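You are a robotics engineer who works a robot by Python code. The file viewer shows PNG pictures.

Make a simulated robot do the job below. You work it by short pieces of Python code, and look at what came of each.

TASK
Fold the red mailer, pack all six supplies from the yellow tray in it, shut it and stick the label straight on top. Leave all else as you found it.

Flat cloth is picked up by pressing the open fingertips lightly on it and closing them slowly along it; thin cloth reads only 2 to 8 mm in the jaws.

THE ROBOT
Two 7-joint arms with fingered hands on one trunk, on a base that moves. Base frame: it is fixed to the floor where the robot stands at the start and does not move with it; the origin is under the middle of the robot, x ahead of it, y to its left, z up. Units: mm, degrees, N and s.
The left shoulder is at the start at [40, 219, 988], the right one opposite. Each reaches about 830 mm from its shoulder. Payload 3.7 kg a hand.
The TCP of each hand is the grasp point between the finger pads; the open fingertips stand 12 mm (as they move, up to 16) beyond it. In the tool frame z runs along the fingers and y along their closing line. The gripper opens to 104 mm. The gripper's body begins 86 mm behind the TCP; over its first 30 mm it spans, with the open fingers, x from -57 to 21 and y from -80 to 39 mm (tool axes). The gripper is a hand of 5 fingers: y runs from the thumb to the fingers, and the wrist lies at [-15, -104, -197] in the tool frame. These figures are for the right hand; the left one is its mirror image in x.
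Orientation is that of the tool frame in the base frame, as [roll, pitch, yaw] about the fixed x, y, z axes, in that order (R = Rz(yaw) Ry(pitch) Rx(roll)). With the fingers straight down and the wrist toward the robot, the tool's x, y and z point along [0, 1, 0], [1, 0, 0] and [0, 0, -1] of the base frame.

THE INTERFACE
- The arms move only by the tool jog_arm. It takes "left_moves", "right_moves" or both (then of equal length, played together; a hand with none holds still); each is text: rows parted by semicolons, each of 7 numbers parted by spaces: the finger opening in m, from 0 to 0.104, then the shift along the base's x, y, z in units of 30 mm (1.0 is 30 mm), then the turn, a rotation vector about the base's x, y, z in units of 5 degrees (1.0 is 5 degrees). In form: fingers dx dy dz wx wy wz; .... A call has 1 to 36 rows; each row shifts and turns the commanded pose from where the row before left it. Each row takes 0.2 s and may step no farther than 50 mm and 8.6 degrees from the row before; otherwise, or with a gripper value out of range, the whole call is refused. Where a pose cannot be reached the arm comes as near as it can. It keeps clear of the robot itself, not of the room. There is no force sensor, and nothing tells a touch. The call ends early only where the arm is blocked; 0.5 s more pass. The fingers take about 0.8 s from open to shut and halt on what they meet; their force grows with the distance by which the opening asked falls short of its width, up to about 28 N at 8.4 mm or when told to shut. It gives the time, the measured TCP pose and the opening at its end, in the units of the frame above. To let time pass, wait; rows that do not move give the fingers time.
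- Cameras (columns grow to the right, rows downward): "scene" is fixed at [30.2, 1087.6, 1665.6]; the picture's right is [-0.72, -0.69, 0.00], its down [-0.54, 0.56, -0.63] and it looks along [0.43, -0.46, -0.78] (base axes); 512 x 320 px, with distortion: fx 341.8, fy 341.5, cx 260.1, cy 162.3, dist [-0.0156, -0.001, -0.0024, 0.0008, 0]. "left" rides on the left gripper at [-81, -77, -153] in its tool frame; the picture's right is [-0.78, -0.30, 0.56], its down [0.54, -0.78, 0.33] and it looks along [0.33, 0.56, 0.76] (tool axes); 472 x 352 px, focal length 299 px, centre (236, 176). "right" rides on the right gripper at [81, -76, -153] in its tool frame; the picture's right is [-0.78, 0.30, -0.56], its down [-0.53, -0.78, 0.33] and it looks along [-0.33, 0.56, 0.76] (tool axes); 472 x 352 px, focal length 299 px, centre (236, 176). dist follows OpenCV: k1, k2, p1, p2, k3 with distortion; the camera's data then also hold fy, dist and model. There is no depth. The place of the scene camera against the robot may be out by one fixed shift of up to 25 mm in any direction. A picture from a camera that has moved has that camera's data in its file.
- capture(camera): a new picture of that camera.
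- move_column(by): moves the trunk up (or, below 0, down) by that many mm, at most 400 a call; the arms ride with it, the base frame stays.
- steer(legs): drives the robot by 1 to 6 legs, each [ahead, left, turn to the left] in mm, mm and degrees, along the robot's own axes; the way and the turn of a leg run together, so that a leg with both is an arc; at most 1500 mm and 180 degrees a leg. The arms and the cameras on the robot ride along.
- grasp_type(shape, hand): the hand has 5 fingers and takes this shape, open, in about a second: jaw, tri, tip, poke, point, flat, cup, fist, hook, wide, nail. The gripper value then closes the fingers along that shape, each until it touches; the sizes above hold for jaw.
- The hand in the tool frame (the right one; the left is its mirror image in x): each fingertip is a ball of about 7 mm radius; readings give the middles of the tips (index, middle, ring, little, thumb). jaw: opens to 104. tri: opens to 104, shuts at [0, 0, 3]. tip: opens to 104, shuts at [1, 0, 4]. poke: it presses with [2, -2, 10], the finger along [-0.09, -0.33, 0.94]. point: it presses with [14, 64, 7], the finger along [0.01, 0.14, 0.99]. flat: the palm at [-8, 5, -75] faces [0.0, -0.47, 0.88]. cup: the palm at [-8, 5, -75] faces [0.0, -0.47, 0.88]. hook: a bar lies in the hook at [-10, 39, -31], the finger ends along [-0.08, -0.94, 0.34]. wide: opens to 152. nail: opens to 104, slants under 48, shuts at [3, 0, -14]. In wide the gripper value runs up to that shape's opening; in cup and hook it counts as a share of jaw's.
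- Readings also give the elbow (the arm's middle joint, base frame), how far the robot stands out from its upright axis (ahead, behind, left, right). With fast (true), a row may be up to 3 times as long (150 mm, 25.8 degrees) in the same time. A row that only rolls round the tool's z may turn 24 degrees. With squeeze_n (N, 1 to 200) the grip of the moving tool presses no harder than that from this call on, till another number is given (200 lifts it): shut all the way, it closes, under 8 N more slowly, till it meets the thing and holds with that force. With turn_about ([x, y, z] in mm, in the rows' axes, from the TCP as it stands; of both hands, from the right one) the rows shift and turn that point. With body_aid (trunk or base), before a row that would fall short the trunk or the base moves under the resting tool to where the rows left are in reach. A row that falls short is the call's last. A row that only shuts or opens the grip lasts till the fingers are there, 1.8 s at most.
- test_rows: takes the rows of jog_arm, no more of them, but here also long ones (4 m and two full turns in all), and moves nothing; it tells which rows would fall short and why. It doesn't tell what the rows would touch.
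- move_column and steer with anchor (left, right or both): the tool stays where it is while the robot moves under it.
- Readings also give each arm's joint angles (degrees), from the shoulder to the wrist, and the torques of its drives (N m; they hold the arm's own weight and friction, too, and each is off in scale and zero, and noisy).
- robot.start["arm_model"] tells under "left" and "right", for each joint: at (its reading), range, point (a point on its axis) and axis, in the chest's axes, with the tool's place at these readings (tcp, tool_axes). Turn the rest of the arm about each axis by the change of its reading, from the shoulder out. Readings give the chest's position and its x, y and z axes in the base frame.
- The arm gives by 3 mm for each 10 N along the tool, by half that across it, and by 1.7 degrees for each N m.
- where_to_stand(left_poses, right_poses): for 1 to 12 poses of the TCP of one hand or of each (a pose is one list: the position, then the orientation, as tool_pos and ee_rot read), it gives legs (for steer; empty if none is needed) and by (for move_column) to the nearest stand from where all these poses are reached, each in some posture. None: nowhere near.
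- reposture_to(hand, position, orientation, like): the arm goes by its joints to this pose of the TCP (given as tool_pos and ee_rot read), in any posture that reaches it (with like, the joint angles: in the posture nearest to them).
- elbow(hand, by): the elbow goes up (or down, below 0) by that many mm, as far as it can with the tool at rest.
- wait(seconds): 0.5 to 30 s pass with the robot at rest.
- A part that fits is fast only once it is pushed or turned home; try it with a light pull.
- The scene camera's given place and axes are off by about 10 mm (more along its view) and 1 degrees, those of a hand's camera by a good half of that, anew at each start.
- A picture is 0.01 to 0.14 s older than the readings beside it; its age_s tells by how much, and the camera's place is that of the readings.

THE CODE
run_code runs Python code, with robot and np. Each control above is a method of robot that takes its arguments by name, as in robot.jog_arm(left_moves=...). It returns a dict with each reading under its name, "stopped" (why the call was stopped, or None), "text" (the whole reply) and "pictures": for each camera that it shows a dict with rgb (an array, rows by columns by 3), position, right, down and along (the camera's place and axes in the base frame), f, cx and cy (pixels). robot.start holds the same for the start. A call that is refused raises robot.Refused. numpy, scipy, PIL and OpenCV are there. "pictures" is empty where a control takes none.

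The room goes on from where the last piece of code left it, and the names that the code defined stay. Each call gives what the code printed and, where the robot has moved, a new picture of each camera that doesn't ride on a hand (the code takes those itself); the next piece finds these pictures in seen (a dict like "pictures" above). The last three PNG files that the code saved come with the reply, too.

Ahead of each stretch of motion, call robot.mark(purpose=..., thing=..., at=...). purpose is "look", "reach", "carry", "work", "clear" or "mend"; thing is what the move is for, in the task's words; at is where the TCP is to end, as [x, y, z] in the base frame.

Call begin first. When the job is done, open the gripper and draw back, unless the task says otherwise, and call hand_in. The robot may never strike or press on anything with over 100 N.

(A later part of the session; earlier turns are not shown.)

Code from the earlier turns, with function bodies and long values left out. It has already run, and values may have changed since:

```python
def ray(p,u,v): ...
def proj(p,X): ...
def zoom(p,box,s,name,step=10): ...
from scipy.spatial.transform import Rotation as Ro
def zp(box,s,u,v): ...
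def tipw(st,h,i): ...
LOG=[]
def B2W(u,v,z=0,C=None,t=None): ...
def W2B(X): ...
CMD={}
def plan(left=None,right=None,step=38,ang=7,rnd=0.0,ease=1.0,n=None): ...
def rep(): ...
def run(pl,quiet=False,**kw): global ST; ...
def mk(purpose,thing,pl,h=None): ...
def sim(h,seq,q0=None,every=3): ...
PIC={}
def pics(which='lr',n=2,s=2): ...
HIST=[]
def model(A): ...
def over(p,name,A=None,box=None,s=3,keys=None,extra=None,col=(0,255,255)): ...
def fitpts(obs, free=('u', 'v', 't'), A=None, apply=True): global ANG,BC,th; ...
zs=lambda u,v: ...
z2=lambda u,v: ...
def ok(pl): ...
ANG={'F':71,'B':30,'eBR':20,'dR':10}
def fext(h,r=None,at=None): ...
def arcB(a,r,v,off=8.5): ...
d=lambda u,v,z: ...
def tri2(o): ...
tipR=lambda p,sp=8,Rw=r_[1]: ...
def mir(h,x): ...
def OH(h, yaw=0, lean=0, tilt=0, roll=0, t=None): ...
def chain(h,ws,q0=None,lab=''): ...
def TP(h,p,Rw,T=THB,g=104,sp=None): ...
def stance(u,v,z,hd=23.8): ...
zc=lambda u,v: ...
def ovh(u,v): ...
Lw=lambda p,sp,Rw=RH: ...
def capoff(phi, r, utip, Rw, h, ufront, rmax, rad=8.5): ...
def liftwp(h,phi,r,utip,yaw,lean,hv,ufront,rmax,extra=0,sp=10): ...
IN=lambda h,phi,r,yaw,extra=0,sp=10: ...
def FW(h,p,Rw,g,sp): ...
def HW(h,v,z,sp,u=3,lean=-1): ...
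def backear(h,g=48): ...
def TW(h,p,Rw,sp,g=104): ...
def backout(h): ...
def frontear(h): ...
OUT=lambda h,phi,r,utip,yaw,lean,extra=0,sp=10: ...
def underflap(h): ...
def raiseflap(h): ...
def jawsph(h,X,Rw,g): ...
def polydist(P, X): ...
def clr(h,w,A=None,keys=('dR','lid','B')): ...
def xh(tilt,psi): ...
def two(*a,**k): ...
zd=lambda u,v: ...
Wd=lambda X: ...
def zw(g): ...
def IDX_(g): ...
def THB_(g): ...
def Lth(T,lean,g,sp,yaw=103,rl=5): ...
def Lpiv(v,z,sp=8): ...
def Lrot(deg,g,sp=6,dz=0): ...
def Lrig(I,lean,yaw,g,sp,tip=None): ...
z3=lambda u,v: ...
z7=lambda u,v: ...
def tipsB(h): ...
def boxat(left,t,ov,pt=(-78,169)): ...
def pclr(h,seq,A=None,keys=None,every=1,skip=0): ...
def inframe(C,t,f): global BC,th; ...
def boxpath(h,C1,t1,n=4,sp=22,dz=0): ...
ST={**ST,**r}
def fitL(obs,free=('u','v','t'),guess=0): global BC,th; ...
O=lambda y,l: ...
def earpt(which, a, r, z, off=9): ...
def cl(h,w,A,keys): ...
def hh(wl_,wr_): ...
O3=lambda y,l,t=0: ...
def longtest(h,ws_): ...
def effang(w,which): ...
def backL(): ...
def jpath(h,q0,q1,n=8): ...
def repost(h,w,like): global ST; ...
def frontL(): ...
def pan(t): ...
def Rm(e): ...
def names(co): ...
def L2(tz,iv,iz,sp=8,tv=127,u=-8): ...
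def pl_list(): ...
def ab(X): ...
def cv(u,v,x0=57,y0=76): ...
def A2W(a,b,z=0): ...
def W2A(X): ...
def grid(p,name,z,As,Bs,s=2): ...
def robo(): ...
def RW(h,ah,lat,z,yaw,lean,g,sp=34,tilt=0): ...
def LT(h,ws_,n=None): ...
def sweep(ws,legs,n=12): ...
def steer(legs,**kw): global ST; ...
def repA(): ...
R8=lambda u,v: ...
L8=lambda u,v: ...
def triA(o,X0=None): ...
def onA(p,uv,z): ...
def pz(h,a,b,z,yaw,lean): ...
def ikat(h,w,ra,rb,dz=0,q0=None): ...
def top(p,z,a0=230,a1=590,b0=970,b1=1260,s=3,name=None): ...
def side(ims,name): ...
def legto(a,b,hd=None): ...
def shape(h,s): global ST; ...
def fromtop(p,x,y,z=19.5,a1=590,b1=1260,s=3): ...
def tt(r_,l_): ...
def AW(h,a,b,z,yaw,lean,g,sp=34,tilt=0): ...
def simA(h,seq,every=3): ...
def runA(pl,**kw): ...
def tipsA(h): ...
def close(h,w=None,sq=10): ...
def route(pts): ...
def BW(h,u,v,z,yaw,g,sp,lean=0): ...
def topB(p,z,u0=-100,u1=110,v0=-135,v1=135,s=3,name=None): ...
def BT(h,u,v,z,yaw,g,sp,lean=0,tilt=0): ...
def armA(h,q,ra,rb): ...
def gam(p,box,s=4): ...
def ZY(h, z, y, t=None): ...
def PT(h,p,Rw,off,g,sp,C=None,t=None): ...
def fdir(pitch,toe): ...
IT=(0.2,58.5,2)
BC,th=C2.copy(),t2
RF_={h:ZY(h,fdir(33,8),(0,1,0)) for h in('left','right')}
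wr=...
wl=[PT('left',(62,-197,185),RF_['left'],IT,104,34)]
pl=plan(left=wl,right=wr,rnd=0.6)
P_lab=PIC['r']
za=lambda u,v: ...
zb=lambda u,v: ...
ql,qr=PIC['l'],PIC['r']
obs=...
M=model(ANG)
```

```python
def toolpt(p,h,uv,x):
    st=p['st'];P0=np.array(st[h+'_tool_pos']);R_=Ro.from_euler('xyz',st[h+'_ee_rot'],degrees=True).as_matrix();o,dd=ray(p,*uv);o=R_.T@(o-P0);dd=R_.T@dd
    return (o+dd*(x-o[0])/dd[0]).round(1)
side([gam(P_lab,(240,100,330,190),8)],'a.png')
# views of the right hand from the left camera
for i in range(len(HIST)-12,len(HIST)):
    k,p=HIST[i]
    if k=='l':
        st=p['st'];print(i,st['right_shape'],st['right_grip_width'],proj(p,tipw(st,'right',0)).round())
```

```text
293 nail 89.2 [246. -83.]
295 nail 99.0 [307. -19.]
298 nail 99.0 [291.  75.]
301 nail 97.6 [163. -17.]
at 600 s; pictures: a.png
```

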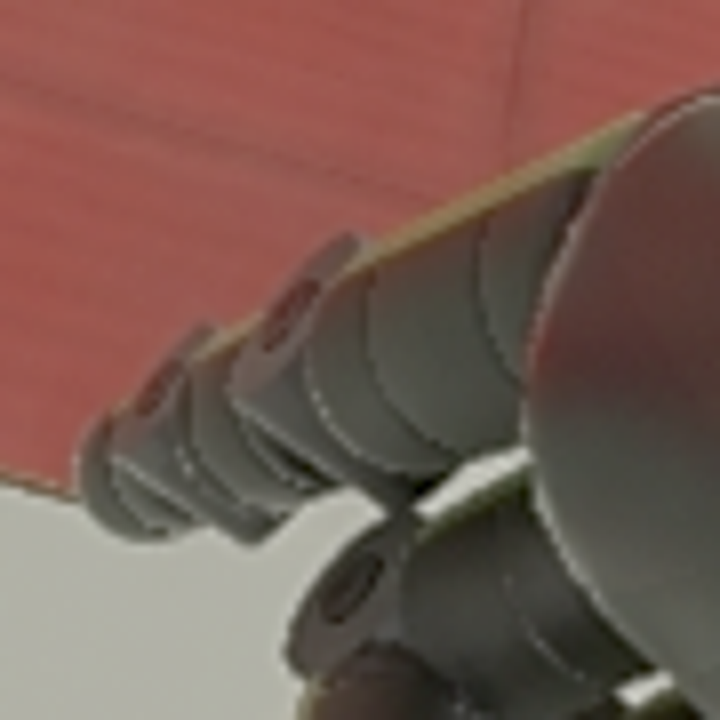

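```python
for nm,uv,xs in(('PIP',zp((240,100),8,291,312),(10,12,14)),('DIP',zp((240,100),8,157,392),(7.5,9.5,11.5)),('tip',zp((240,100),8,150,470),(-0.6,)),('mPIP',zp((240,100),8,350,588),(-4,-2,0))):
    print(nm,[toolpt(P_lab,'right',uv,x).tolist() for x in xs])
p=HIST[298][1];st=p['st']
print(W2B(p['position']),[toolpt(p,'right',uv,0).tolist() for uv in([291,75],)])
zoom(p,(190,0,320,100),8,'b.png',10)
P0=np.array(st['right_tool_pos']);R_=Ro.from_euler('xyz',st['right_ee_rot'],degrees=True).as_matrix();print(R_.T@(p['position']-P0))
p=HIST[293][1];st=p['st'];P0=np.array(st['right_tool_pos']);R_=Ro.from_euler('xyz',st['right_ee_rot'],degrees=True).as_matrix();print(R_.T@(p['position']-P0))
```

```text
PIP [[10.0, 53.5, -30.6], [12.0, 49.8, -34.1], [14.0, 46.1, -37.5]]
DIP [[7.5, 58.9, -7.8], [9.5, 55.2, -11.7], [11.5, 51.5, -15.7]]
tip [[-0.6, 61.4, 4.0]]
mPIP [[-4.0, 35.0, -28.7], [-2.0, 32.3, -31.6], [0.0, 29.6, -34.5]]
[-225.47685016  325.22261898  224.44596993] [[0.0, 60.3, 0.3]]
[  67.2299359   323.3536664  -210.39771091]
[-17.93142083 215.25043527 -61.29167282]
at 600 s; pictures: b.png
```

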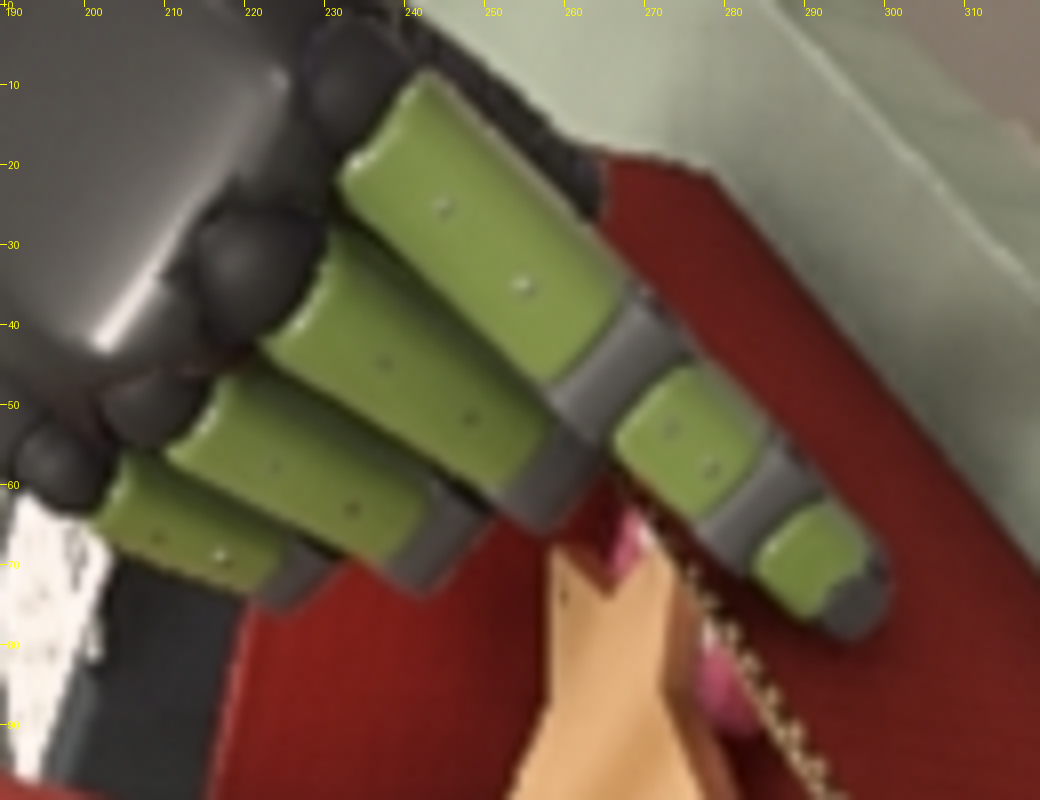

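```python
RF_={h:ZY(h,fdir(30,-6),(0,1,0)) for h in('left','right')}
QO=(1.5,60,-15)
def lidpt(s,dn,e=None):
    # point s along the lid from its hinge, dn along the inner normal; e = lid elevation from the front horizontal
    e=np.radians(180-ANG['B']-ANG['lid'] if e is None else e);H=model(ANG)['lid'][0]
    return H[0]-s*np.cos(e)+dn*(-np.sin(e)),H[2]+s*np.sin(e)-dn*np.cos(e)
print(lidpt(108,0),180-ANG['B']-ANG['lid'])
def QW(h,dn,v,sp,s=108,e=None,off=QO): u,z=lidpt(s,dn,e);return PT(h,(u,-v,z),RF_[h],off,104,sp)
path=[(-5,183,20),(-7,175,7),(-3,168,4),(4,165.5,4),(16,162.5,6),(28,159,7)]
pl=plan(**{h:[QW(h,*p) for p in path] for h in('left','right')},rnd=0.3)
sim('left',pl['left'],every=6);sim('right',pl['right'],every=6)
pclr('left',pl['left'],keys=['oL','lid']);pclr('right',pl['right'],keys=['oR','lid'])
ok(pl);mk('work','mailer dust flaps',pl,'right');run(pl)
print(fext('left').round(1),fext('right').round(1))
pics('lrs')
over(PIC['l'],'o.png',{**ANG,'dL':28,'dR':28},s=2);over(PIC['r'],'o2.png',{**ANG,'dL':28,'dR':28},s=2)
```

```text
(np.float64(93.20032878199567), np.float64(177.68255382871197)) 95.00383386046164
   0 [  71   56  -61   79  114  -43 -107] e0 elb [-349.  453.  245.] wr [-71. 374. 295.]
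   6 [ 65  48 -52  83  82 -42 -85] e0 elb [-328.  428.  217.] wr [-68. 314. 291.]
   12 [ 61  51 -48  92  77 -44 -78] e0 elb [-344.  438.  207.] wr [-96. 306. 293.]
   0 [  78   53  -72   83  111  -36 -100] e0 elb [-346. -481.  260.] wr [ -77. -368.  295.]
   6 [ 70  45 -60  83  79 -39 -78] e0 elb [-320. -450.  226.] wr [ -68. -314.  291.]
   12 [ 66  47 -55  92  72 -42 -72] e0 elb [-334. -459.  213.] wr [ -96. -306.  293.]
left 13 {'smp': (23, 0)}
right 13 {}
t 605.2
left tip tcpB [ 74.6 223.6 177.3] err [0.3 3.5 0.7] [ 0.  -0.1  0.2] w 97.5 idx [ 81.  165.7 173.4] thb [ 70.9 282.5 178.9] q [ 91  57 -93  92  91 -23 -74] elb [-352.  461.  306.]
right nail tcpB [  74.6 -224.4  175.8] err [ 0.3 -4.3 -0.8] [-0.2  0.1  0. ] w 96.5 idx [  81.6 -166.6  172.2] thb [  70.7 -282.9  178.9] q [ 102   51 -108   91   90  -16  -66] elb [-337. -468.  338.]
[-0.2  6.3  0.4] [ 0.8 -3.3  0.9]
at 607 s; pictures: scene, scene.png, o.png, o2.png
```

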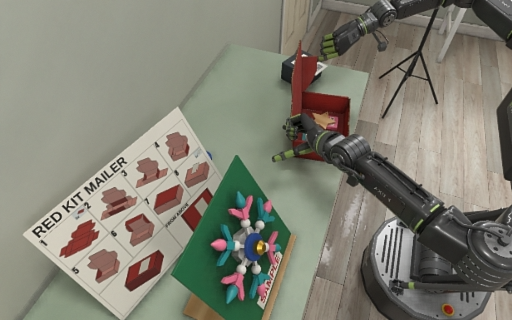

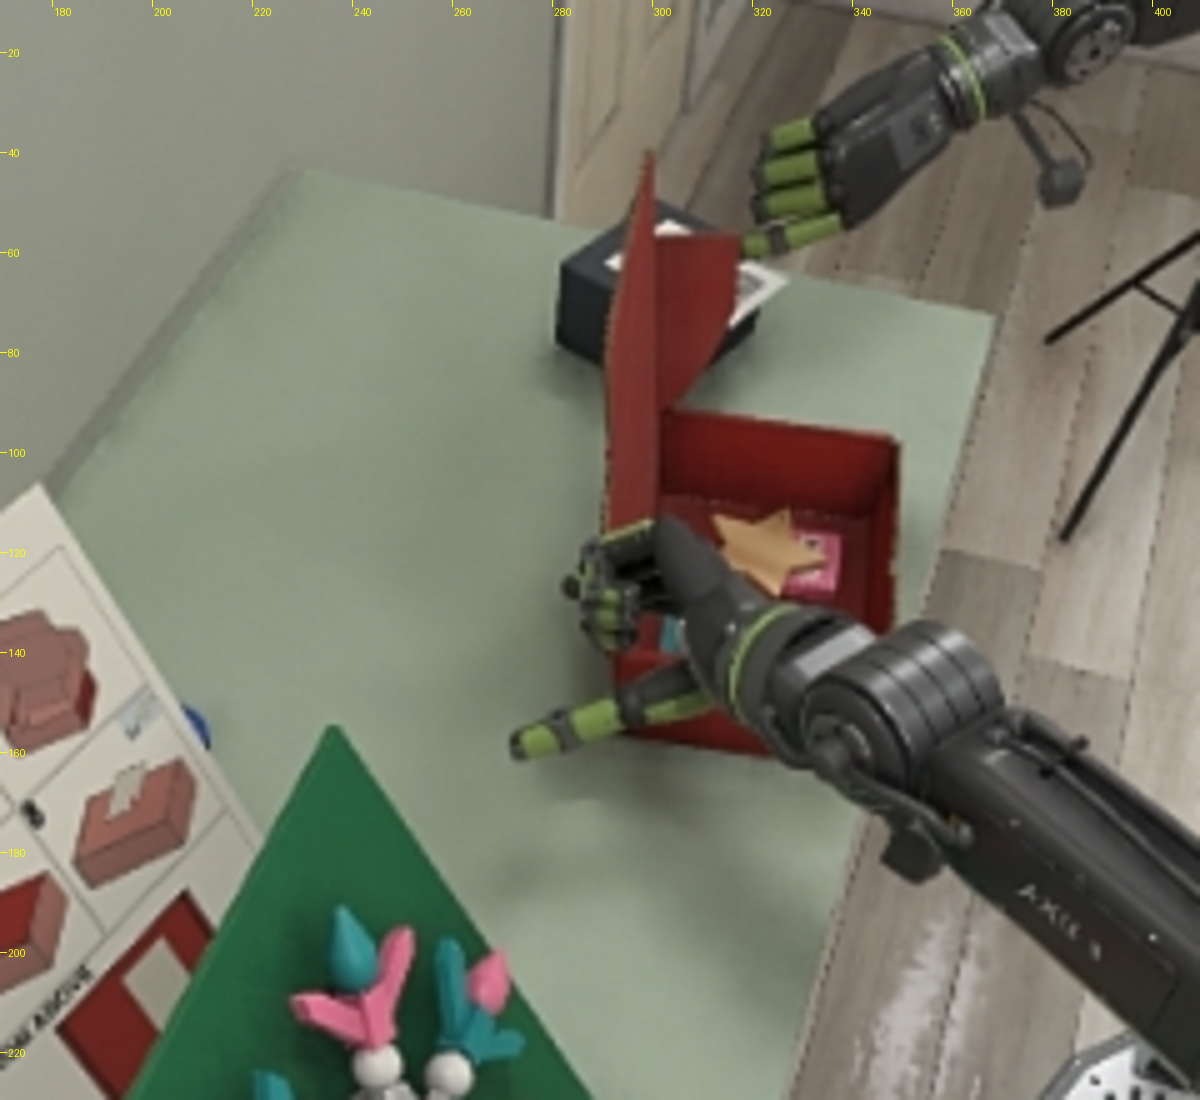

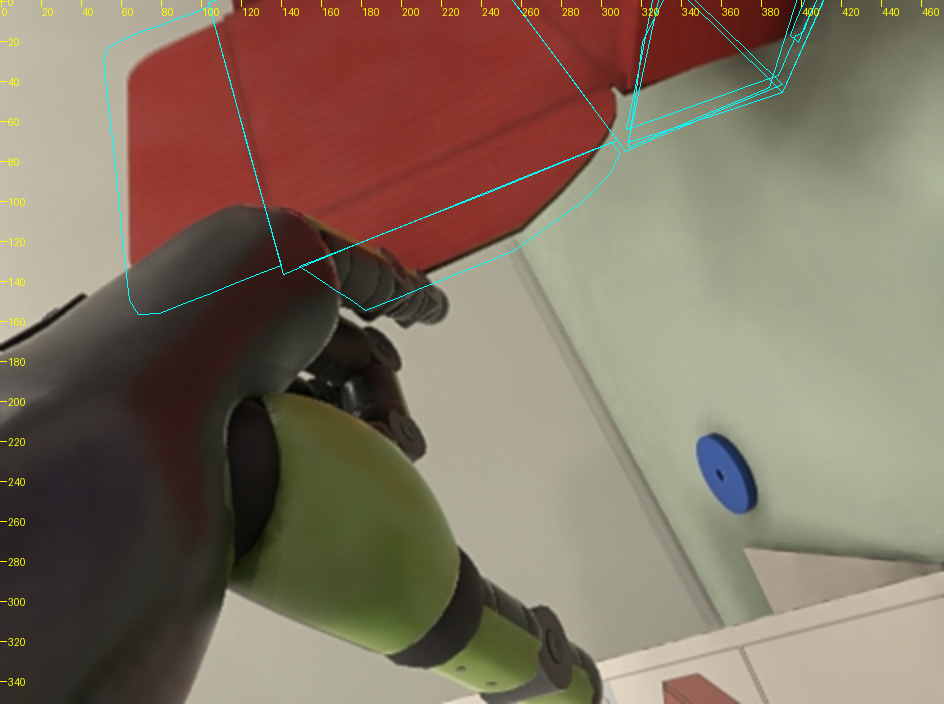

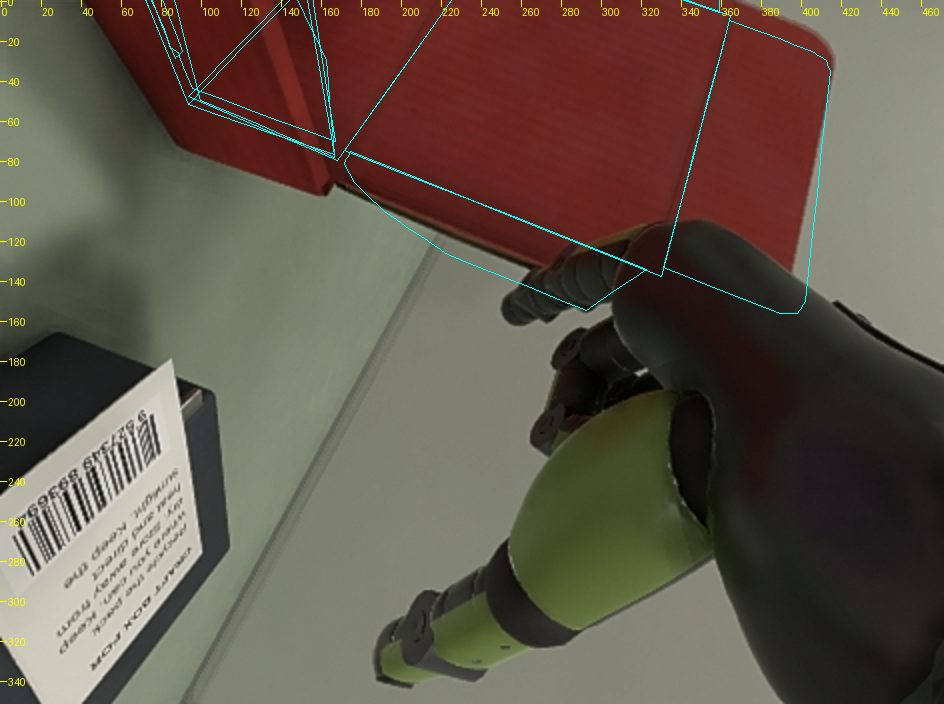

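```python
ql,qr,qs=PIC['l'],PIC['r'],PIC['s']
BCs,ths=BC.copy(),th
obs=[(ql,('dL',4),z2(521,231)),(ql,('dL',0),z2(611,87)),(ql,(79,118.5,72),z2(624,96)),(ql,('lid',1),z2(232,12)),
     (qr,(79,-118.5,72),z2(326,196)),(qr,(79,-118,-1.5),z2(177,145)),(qr,('tuck',4),z2(835,62)),
     (qs,('dR',5),zs(739,235)),(qs,('dR',4),zs(735,304)),(qs,('lid',1),zs(655,236)),(qs,(-78,-117,72),zs(897,438))]
fitpts(obs,('u','v','t','lid','dL','dR'),A={**ANG,'dR':45})
for h in('left','right'): print(h,tipsB(h)[[0,4]].tolist())
over(PIC['l'],'o.png',s=2);over(PIC['r'],'o2.png',s=2);over(PIC['s'],'o3.png',box=(250,20,410,190),s=6)
```

```text
{'u': np.float64(-3.6), 'v': np.float64(-21.5), 't': np.float64(7.5), 'lid': np.float64(0.4), 'dL': np.float64(7.2), 'dR': np.float64(49.9)} res [-3.5  0.3 -3.   1.  -1.2 -2.8 -7.5  3.1  1.1 -0.6  2.2 -0.3  1.9  0.4
 -0.1 -0.2  0.4 -0.   0.4 -2.1  0.9  0.2]
pose [425.1 361.8 853.6] 31.82
left [[108.2, 174.6, 173.4], [113.4, 291.6, 178.9]]
right [[65.5, -155.0, 172.2], [39.6, -268.9, 178.9]]
at 607 s; pictures: o.png, o2.png, o3.png
```

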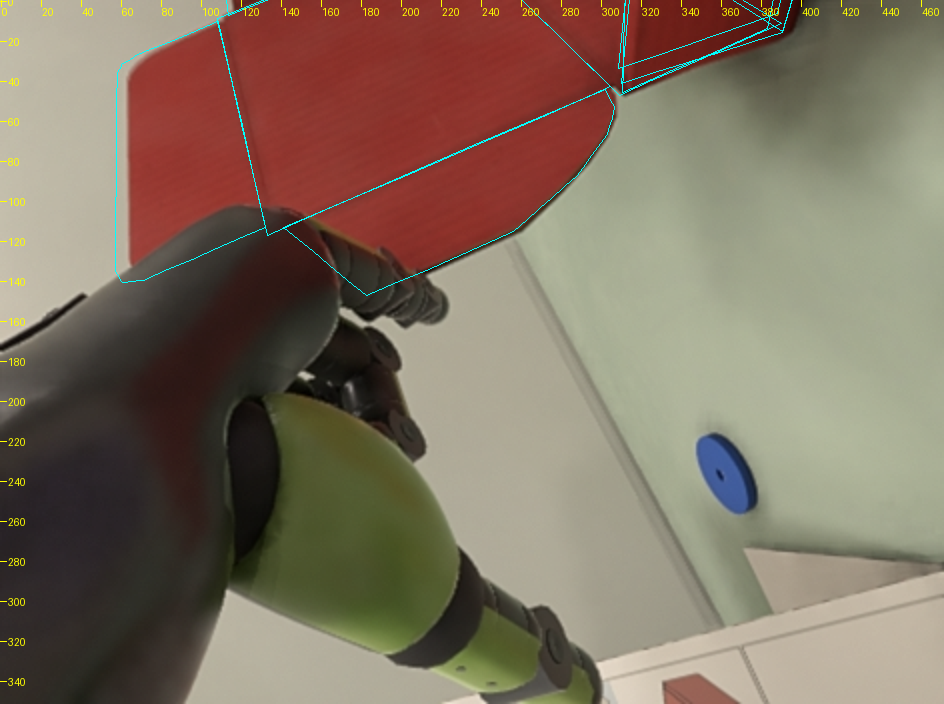

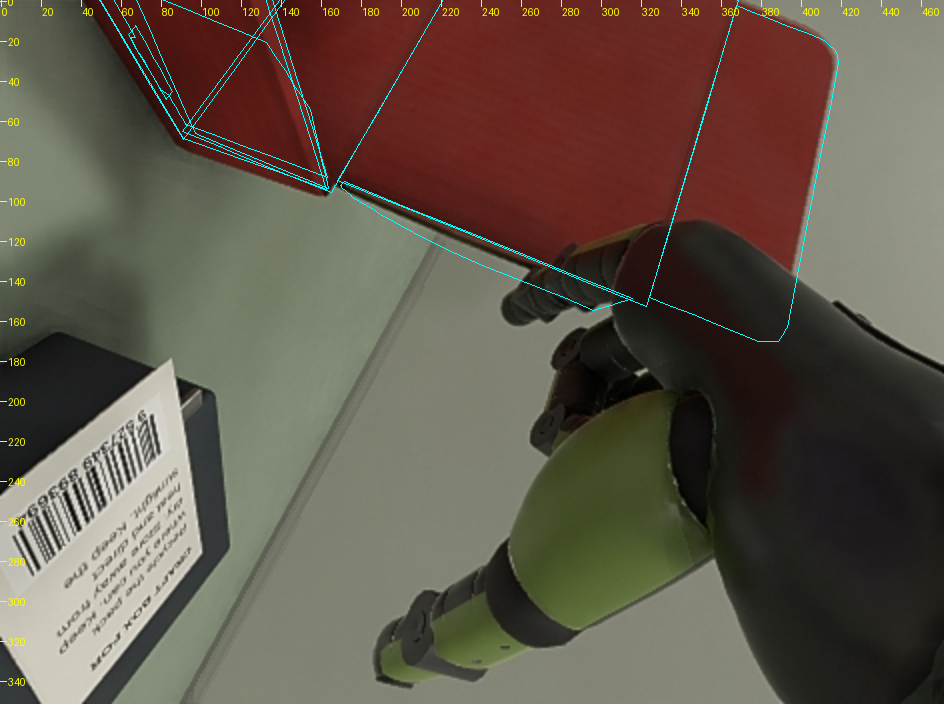

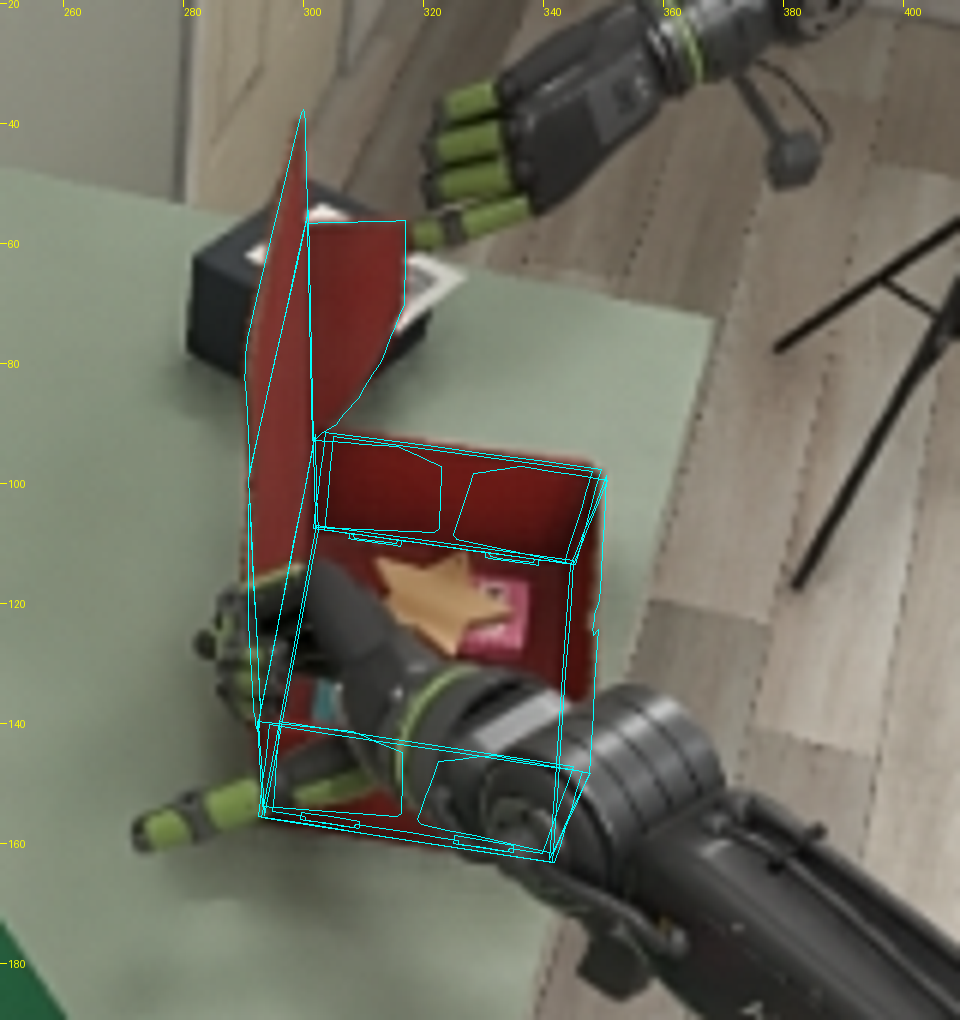

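```python
BCa,tha,ANGa=BC.copy(),th,dict(ANG)
BC,th=BCs.copy(),ths;ANG.update(lid=2.0,dL=0,dR=0)
path=[(61.5*np.sin(np.radians(a)),107+61.5*np.cos(np.radians(a))-2.5,9) for a in (38,47,56,65)]
pl=plan(**{h:[QW(h,*p) for p in path] for h in('left','right')},rnd=0.3)
ok(pl);mk('work','mailer dust flaps',pl,'right');run(pl)
print(fext('left').round(1),fext('right').round(1))
pics('lrs')
over(PIC['l'],'o.png',{**ANG,'dL':65,'dR':65},s=2);over(PIC['r'],'o2.png',{**ANG,'dL':65,'dR':65},s=2)
```

```text
t 611.8
left tip tcpB [ 47.6 191.1 180.5] err [ 0.9 -0.5  1.4] [-0.1 -0.  -0. ] w 90.7 idx [ 55.7 144.  176.5] thb [ 44. 250. 182.] q [ 93  58 -95 100  74 -24 -54] elb [-351.  460.  311.]
right nail tcpB [  47.  -192.2  178. ] err [ 0.4 -0.6 -1.1] [-0.2  0.1  0. ] w 88.4 idx [  54.7 -144.9  172.1] thb [  43.1 -250.7  181.1] q [ 102   52 -107  100   66  -20  -41] elb [-342. -474.  339.]
[0.3 1.4 0.7] [1.  0.5 0.1]
at 614 s; pictures: scene, scene.png, o.png, o2.png
```

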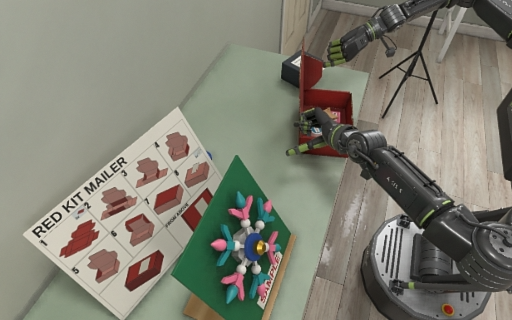

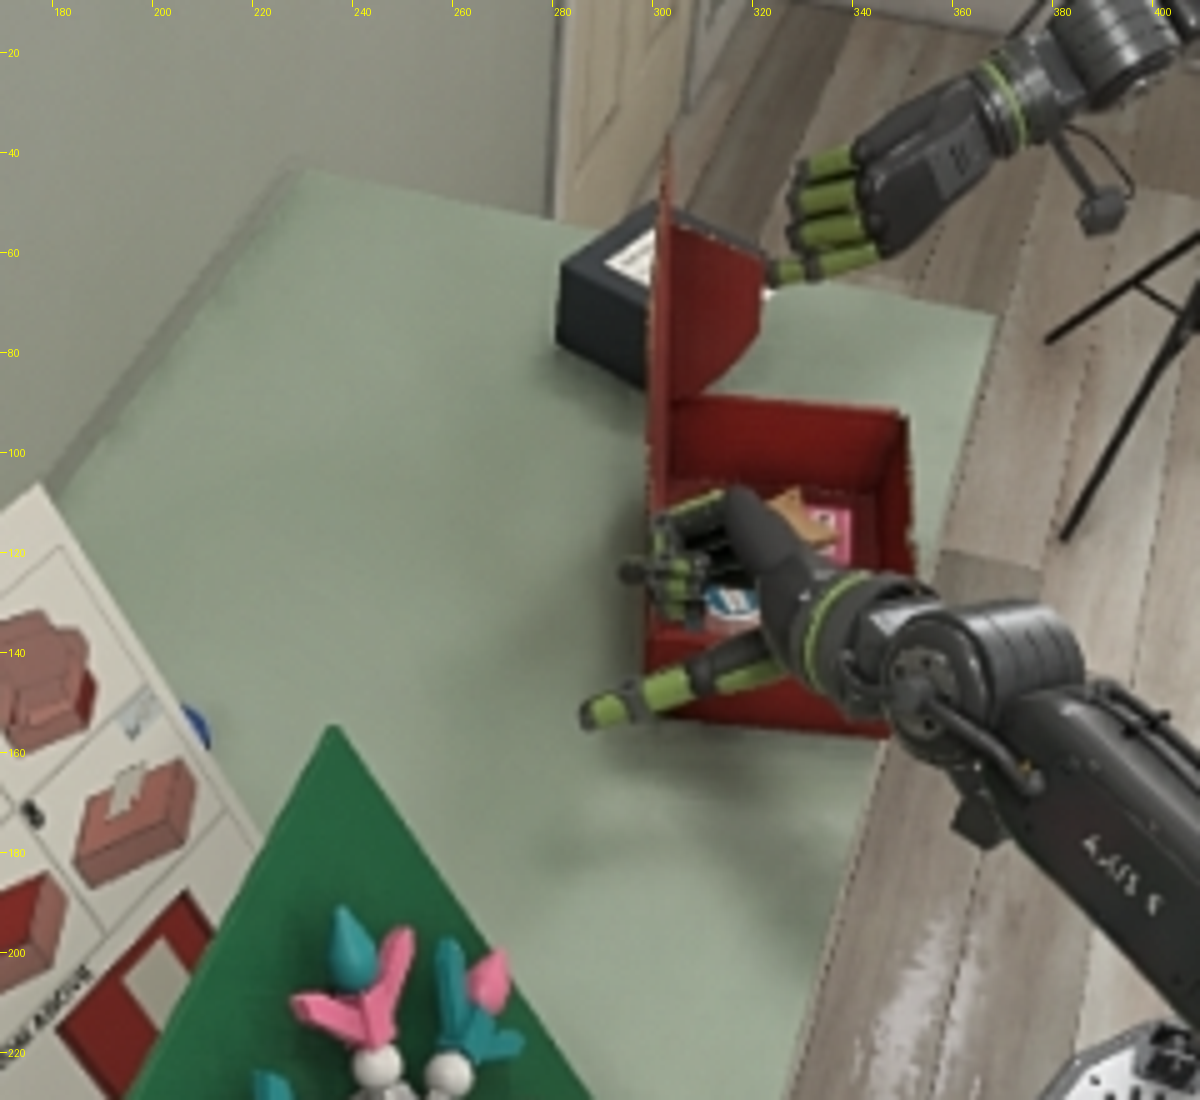

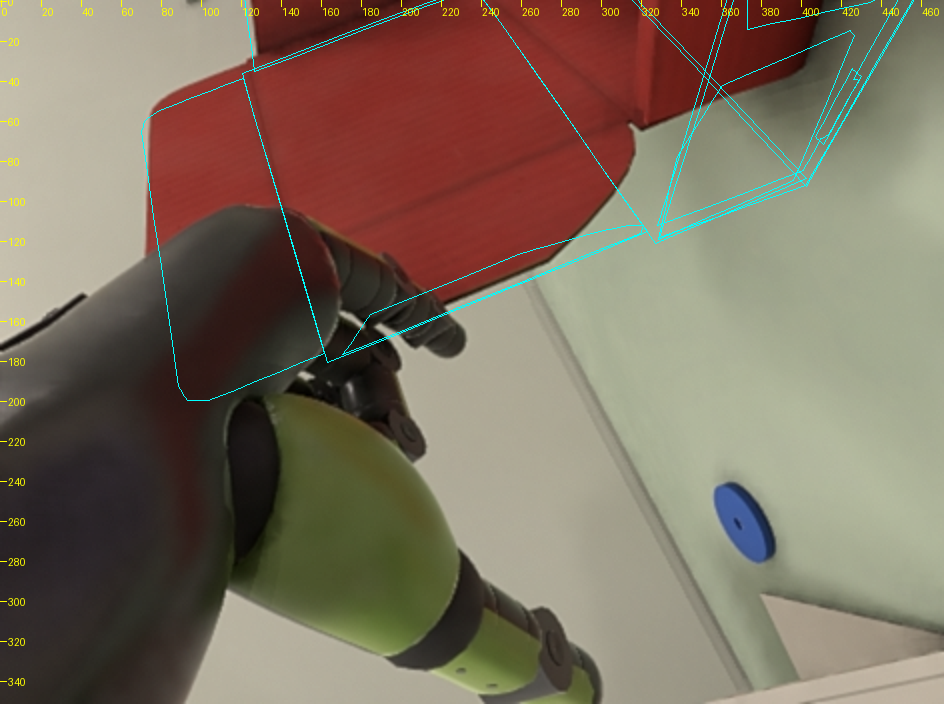

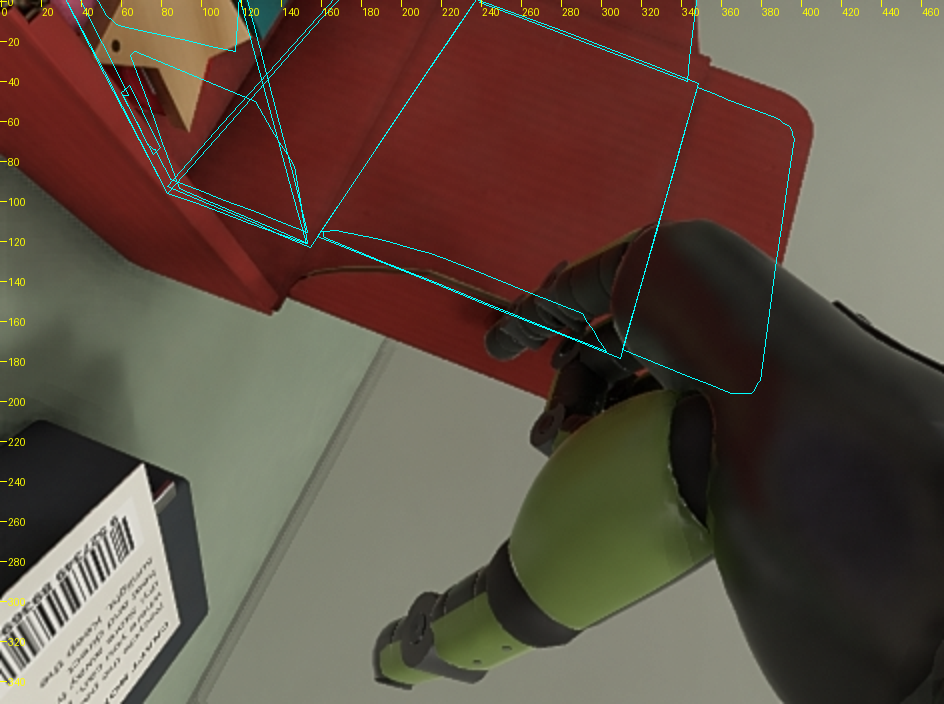

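```python
ql,qr,qs=PIC['l'],PIC['r'],PIC['s']
obs=[(ql,('dL',4),z2(549,260)),(ql,('dL',0),z2(629,124)),(ql,(79,118.5,72),z2(642,130)),(ql,('lid',1),z2(248,60)),(ql,(79,118,-1.5),z2(800,69)),
     (qr,(79,-118.5,72),z2(272,315)),(qr,(79,-118,-1.5),z2(132,262)),(qr,('tuck',4),z2(813,124)),(qr,('lid',2),z2(711,58)),(qr,('dR',4),z2(432,268)),
     (qs,('dR',5),zs(765,257)),(qs,('dR',4),zs(759,331)),(qs,(-78,-117,72),zs(903,412)),(qs,(-78,118,-1),zs(890,737))]
BC,th=BCa.copy(),tha
fitpts(obs,('u','v','t','lid','dL','dR'),A={**ANG,'dR':80})
for h in('left','right'): print(h,tipsB(h)[[0,4]].tolist(),ST[h+'_fingertips'][0])
print(W2A(BC))
over(PIC['l'],'o.png',s=2);over(PIC['r'],'o2.png',s=2);over(PIC['s'],'o3.png',box=(250,20,410,190),s=6)
```

```text
{'u': np.float64(-10.8), 'v': np.float64(-24.6), 't': np.float64(4.1), 'lid': np.float64(2.2), 'dL': np.float64(5.1), 'dR': np.float64(99.4)} res [-7.7  0.2 -5.1 -0.1 -3.3 -2.8 -4.   0.5 -2.6  1.4  4.2 -1.3  2.1 -1.6
  4.1  0.4  1.9  0.4  4.9  0.8  0.3  1.3  0.5  0.4  0.7 -0.1  1.   0.6]
pose [428.8 335.2 853.6] 35.92
left [[103.8, 173.9, 176.5], [113.7, 280.2, 182.0]] [0.6, 47.8, 4.8]
right [[44.8, -108.9, 172.1], [12.2, -210.2, 181.1]] [1.1, 48.0, 5.2]
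[ 96.58210199 133.94136211   3.1       ]
at 614 s; pictures: o.png, o2.png, o3.png
```

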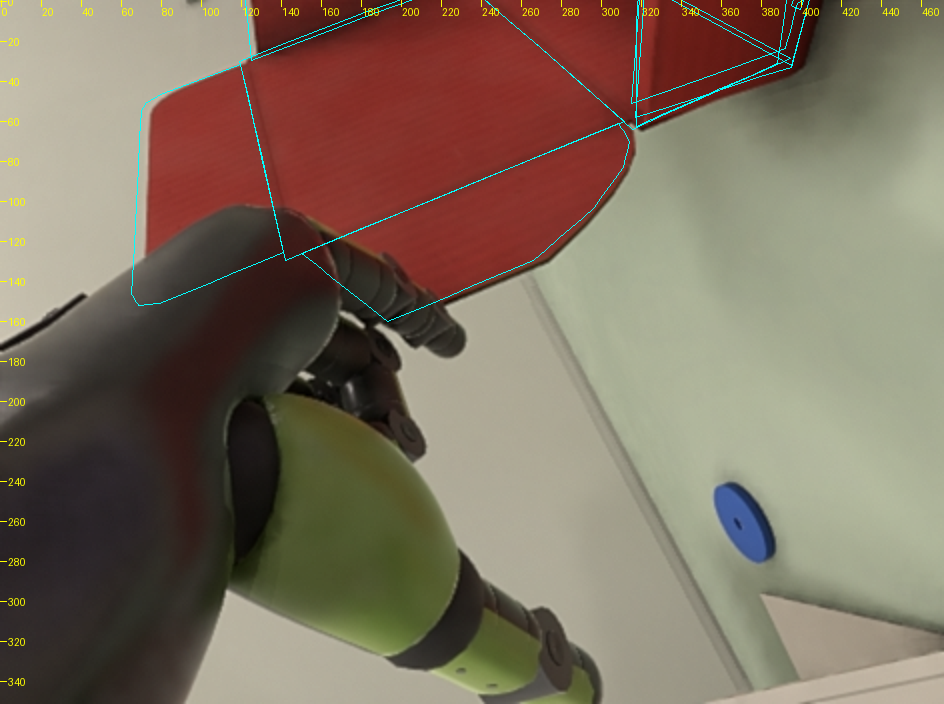

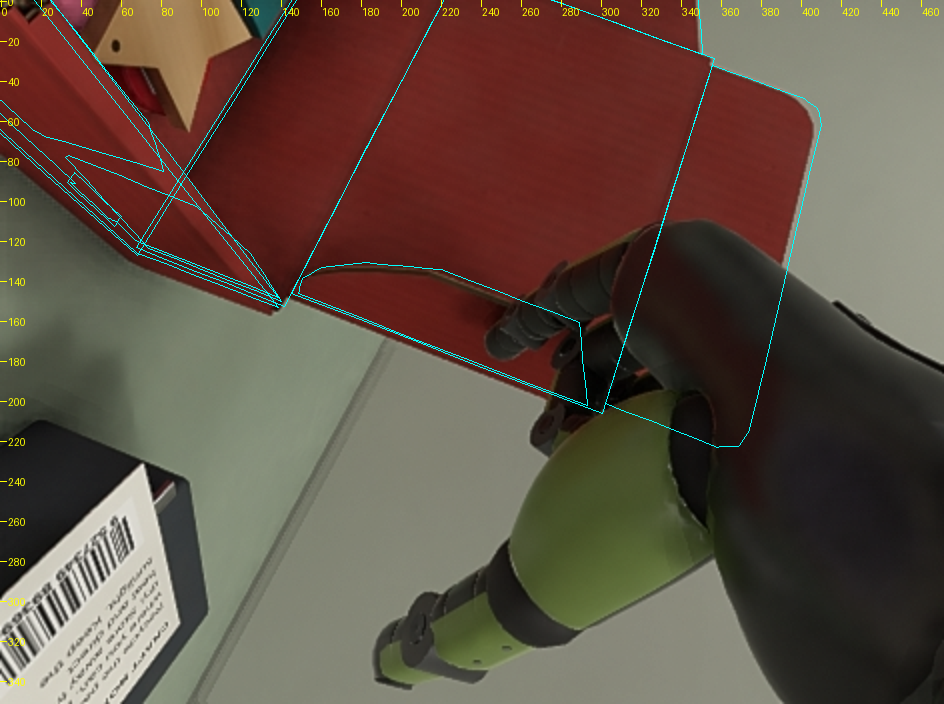

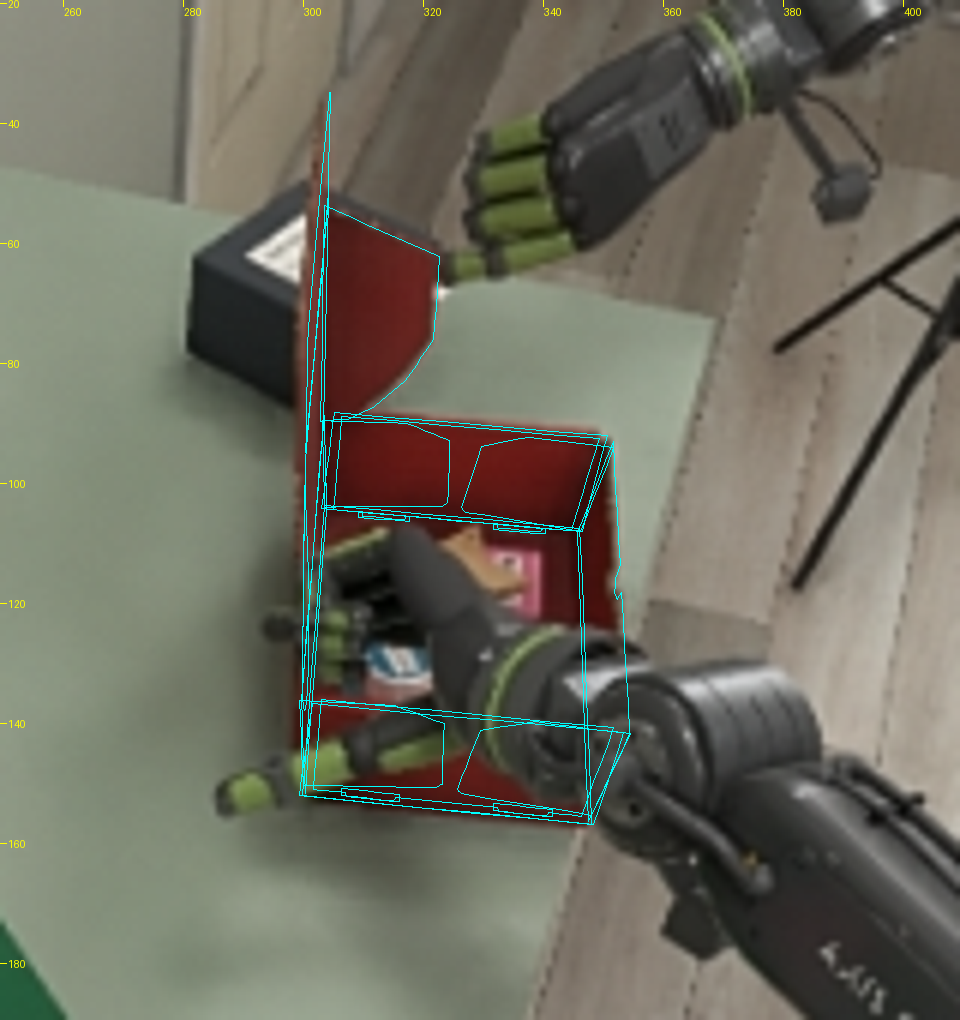

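```python
r=robot.capture(camera='scene')
print([k for k in r.keys()][:40])
print(r['text'][:1500])
for r in LOG[-6:]:
    print(r['clock'],[(h,r[h+'_fingertips'][0],r[h+'_fingertips'][4],r[h+'_grip_width']) for h in('left','right')])
n=0
for r in LOG:
    for h in('left','right'):
        if h+'_fingertips' in r and r.get(h+'_shape') in('jaw',):
            f=r[h+'_fingertips']
            if abs(f[0][1]+f[4][1])>6 and min(f[0][1],-f[4][1])>30 and n<30: print(r['clock'],h,f[0],f[1],f[4],r[h+'_grip_width']);n+=1
```

```text
['stopped', 'text', 'taken', 'pictures']
taken
589.9 [('left', [-8.6, 59.0, 3.6], [-0.4, -59.0, 1.5], 102.3), ('right', [-0.6, 58.3, 2.5], [0.0, -60.5, 2.0], 99.0)]
592.4 [('left', [-8.6, 59.0, 3.6], [-0.4, -59.0, 1.5], 102.3), ('right', [-0.6, 58.3, 2.5], [0.0, -60.5, 2.0], 99.0)]
593.3 [('left', [0.1, 57.3, 2.8], [-0.4, -59.0, 1.5], 102.2), ('right', [-0.6, 58.3, 2.5], [-0.5, -58.7, 0.5], 97.5)]
597.4 [('left', [0.1, 57.3, 2.8], [-0.4, -59.0, 1.5], 102.2), ('right', [-0.6, 58.3, 2.5], [-0.5, -58.7, 0.5], 97.6)]
605.2 [('left', [-0.3, 58.3, 2.1], [-0.4, -59.0, 1.5], 97.5), ('right', [-0.6, 58.3, 2.5], [-0.5, -58.7, 0.5], 96.5)]
611.8 [('left', [0.6, 47.8, 4.8], [-0.4, -59.0, 1.5], 90.7), ('right', [1.1, 48.0, 5.2], [-0.5, -58.7, 0.5], 88.4)]
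312.4 left [-6.5, 58.1, 2.6] [10.4, 59.0, 4.3] [1.2, -64.5, -0.4] 100.1
317.7 left [-6.5, 58.1, 2.6] [10.4, 59.0, 4.3] [1.0, -66.6, -1.9] 100.1
407.6 left [-5.6, 43.0, 3.2] [11.9, 44.0, 4.3] [0.0, -32.6, 2.6] 63.9
at 616 s; pictures: none, as the robot has not moved
```

```python
r=robot.wait(seconds=0.5);ST={**ST,**r};LOG.append(r)
print(r['clock'],[(h,r[h+'_fingertips'][0],r[h+'_fingertips'][4],r[h+'_grip_width']) for h in('left','right')]);rep()
print(fext('left').round(1),fext('right').round(1))
Pa={c:PIC[c] for c in 'lrs'}
pics('lr',n=1)
side([gam(Pa['l'],(150,100,270,220)),gam(PIC['l'],(150,100,270,220))],'a.png')
```

```text
618.5 [('left', [0.1, 49.1, 4.4], [-0.4, -59.0, 1.5], 90.7), ('right', [1.1, 48.0, 5.2], [-0.5, -58.7, 0.5], 89.4)]
left tip tcpB [105.4 221.7 180.5] err [ 0.9 -0.7  1.4] [-0.1 -0.  -0. ] w 90.7 idx [103.2 172.6 176.2] thb [113.7 280.1 182. ] q [ 93  58 -95 100  74 -24 -54] elb [-231.  565.  311.]
right nail tcpB [  27.9 -153.5  177.9] err [ 0.3 -0.5 -1.2] [-0.3  0.2 -0.1] w 89.4 idx [  45.  -108.7  171.9] thb [  12.3 -210.   181.1] q [ 102   52 -107  100   66  -20  -41] elb [-411. -351.  337.]
[0.5 0.9 0.7] [ 3.   1.1 -1.3]
at 619 s; pictures: scene, left.png, right.png, a.png
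```

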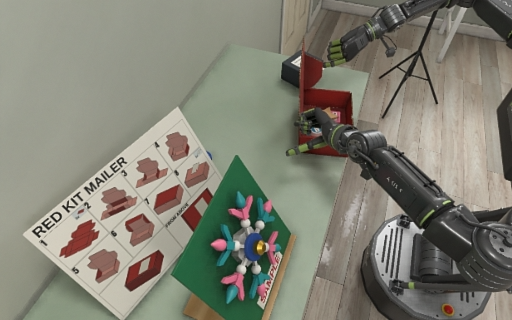

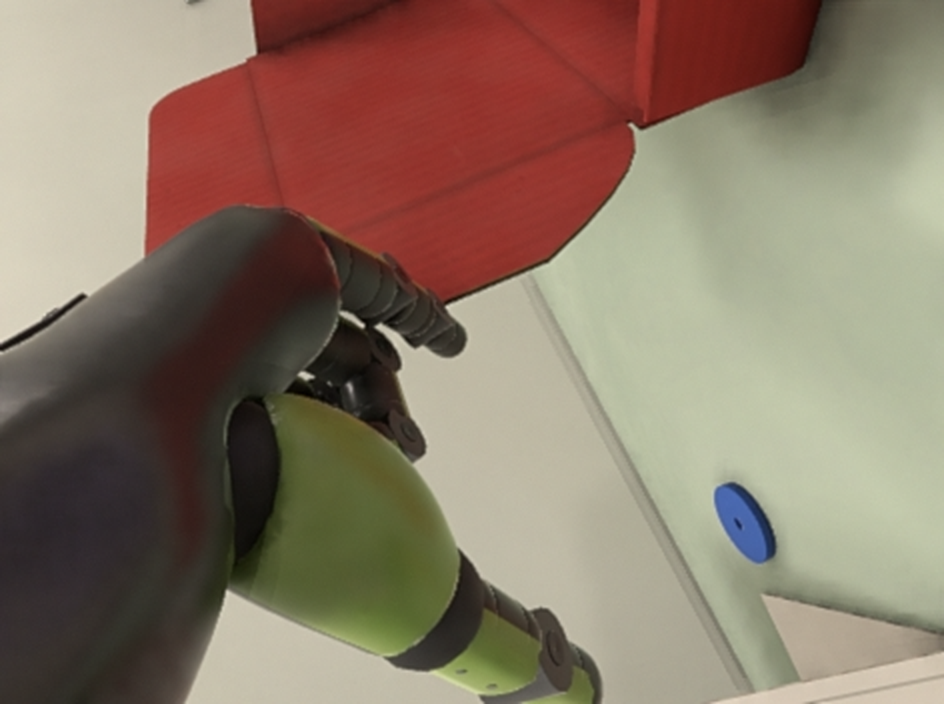

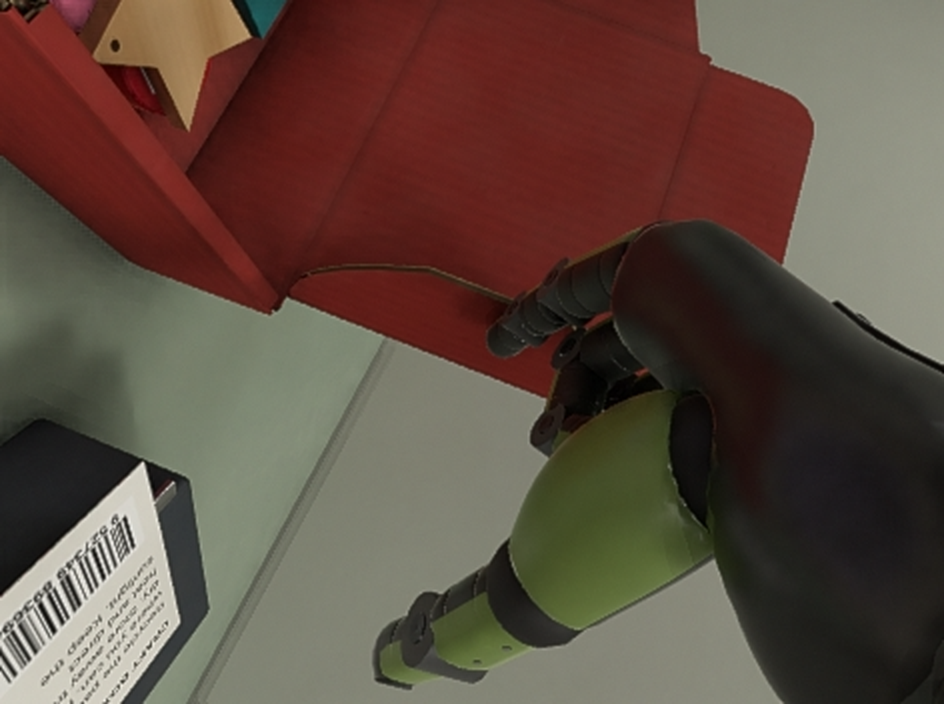

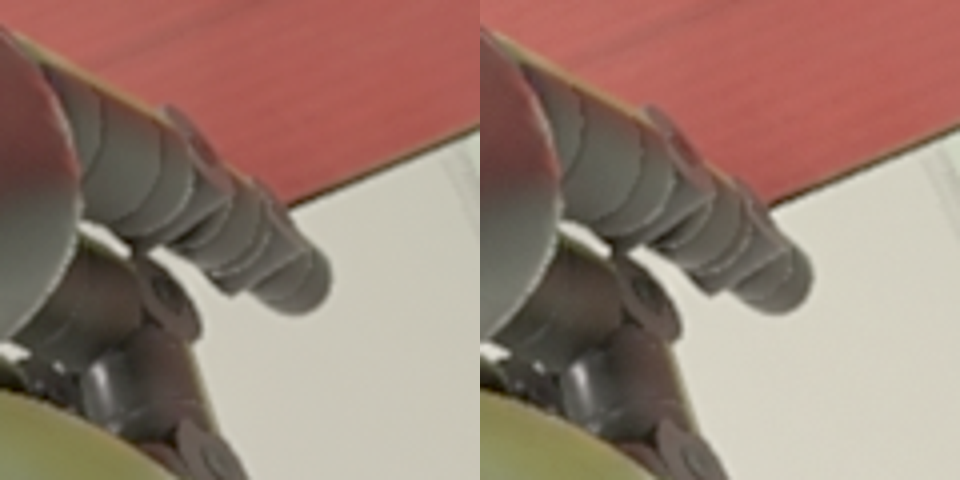

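```python
cr_,cl_=CMD['right'],CMD['left']
def arcR(a): return d(61.5*(np.sin(np.radians(99))-np.sin(np.radians(a))),-61.5*(np.cos(np.radians(a))-np.cos(np.radians(99))),0)
wr=[(cr_[0]+arcR(a),cr_[1],104,14) for a in (85,70,55)]+[(cr_[0]+arcR(55)+d(-8,-22,14),cr_[1],104,18)]
wl=[(cl_[0]+d(0,0,.2),cl_[1],104,0.1),(cl_[0]+d(0,14,0),cl_[1],104,5)]
pl=plan(left=wl,right=wr,rnd=0.4)
ok(pl);mk('clear','mailer dust flaps',pl,'right');run(pl)
robot.mark(purpose='reach',thing='mailer tuck flap',at=[float(x) for x in B2W(101,10,272).round()])
shape('right','tri')
pics('lrs')
```

```text
t 624.2
left tip tcpB [106.3 235.4 179.6] err [ 1.8 -1.   0.5] [-0.1 -0.  -0. ] w 97.2 idx [100.1 178.1 175.4] thb [114.6 293.8 181.1] q [ 93  60 -95 100  79 -23 -59] elb [-241.  573.  310.]
right nail tcpB [  28.9 -219.8  192.5] err [-1.   0.1 -0.6] [-0.1  0.2 -0. ] w 97.1 idx [  47.1 -164.2  188.2] thb [  13.3 -276.3  195.5] q [ 102   57 -106   93  100  -20  -77] elb [-436. -364.  336.]
right tri [[7.6, 54.1, 4.0], [-8.7, 55.0, 4.0], [-25.7, -7.4, -55.3], [-35.6, -8.8, -61.5], [-0.5, -58.7, 0.5]] 94.4
at 628 s; pictures: scene, left.png, right.png, scene.png
```

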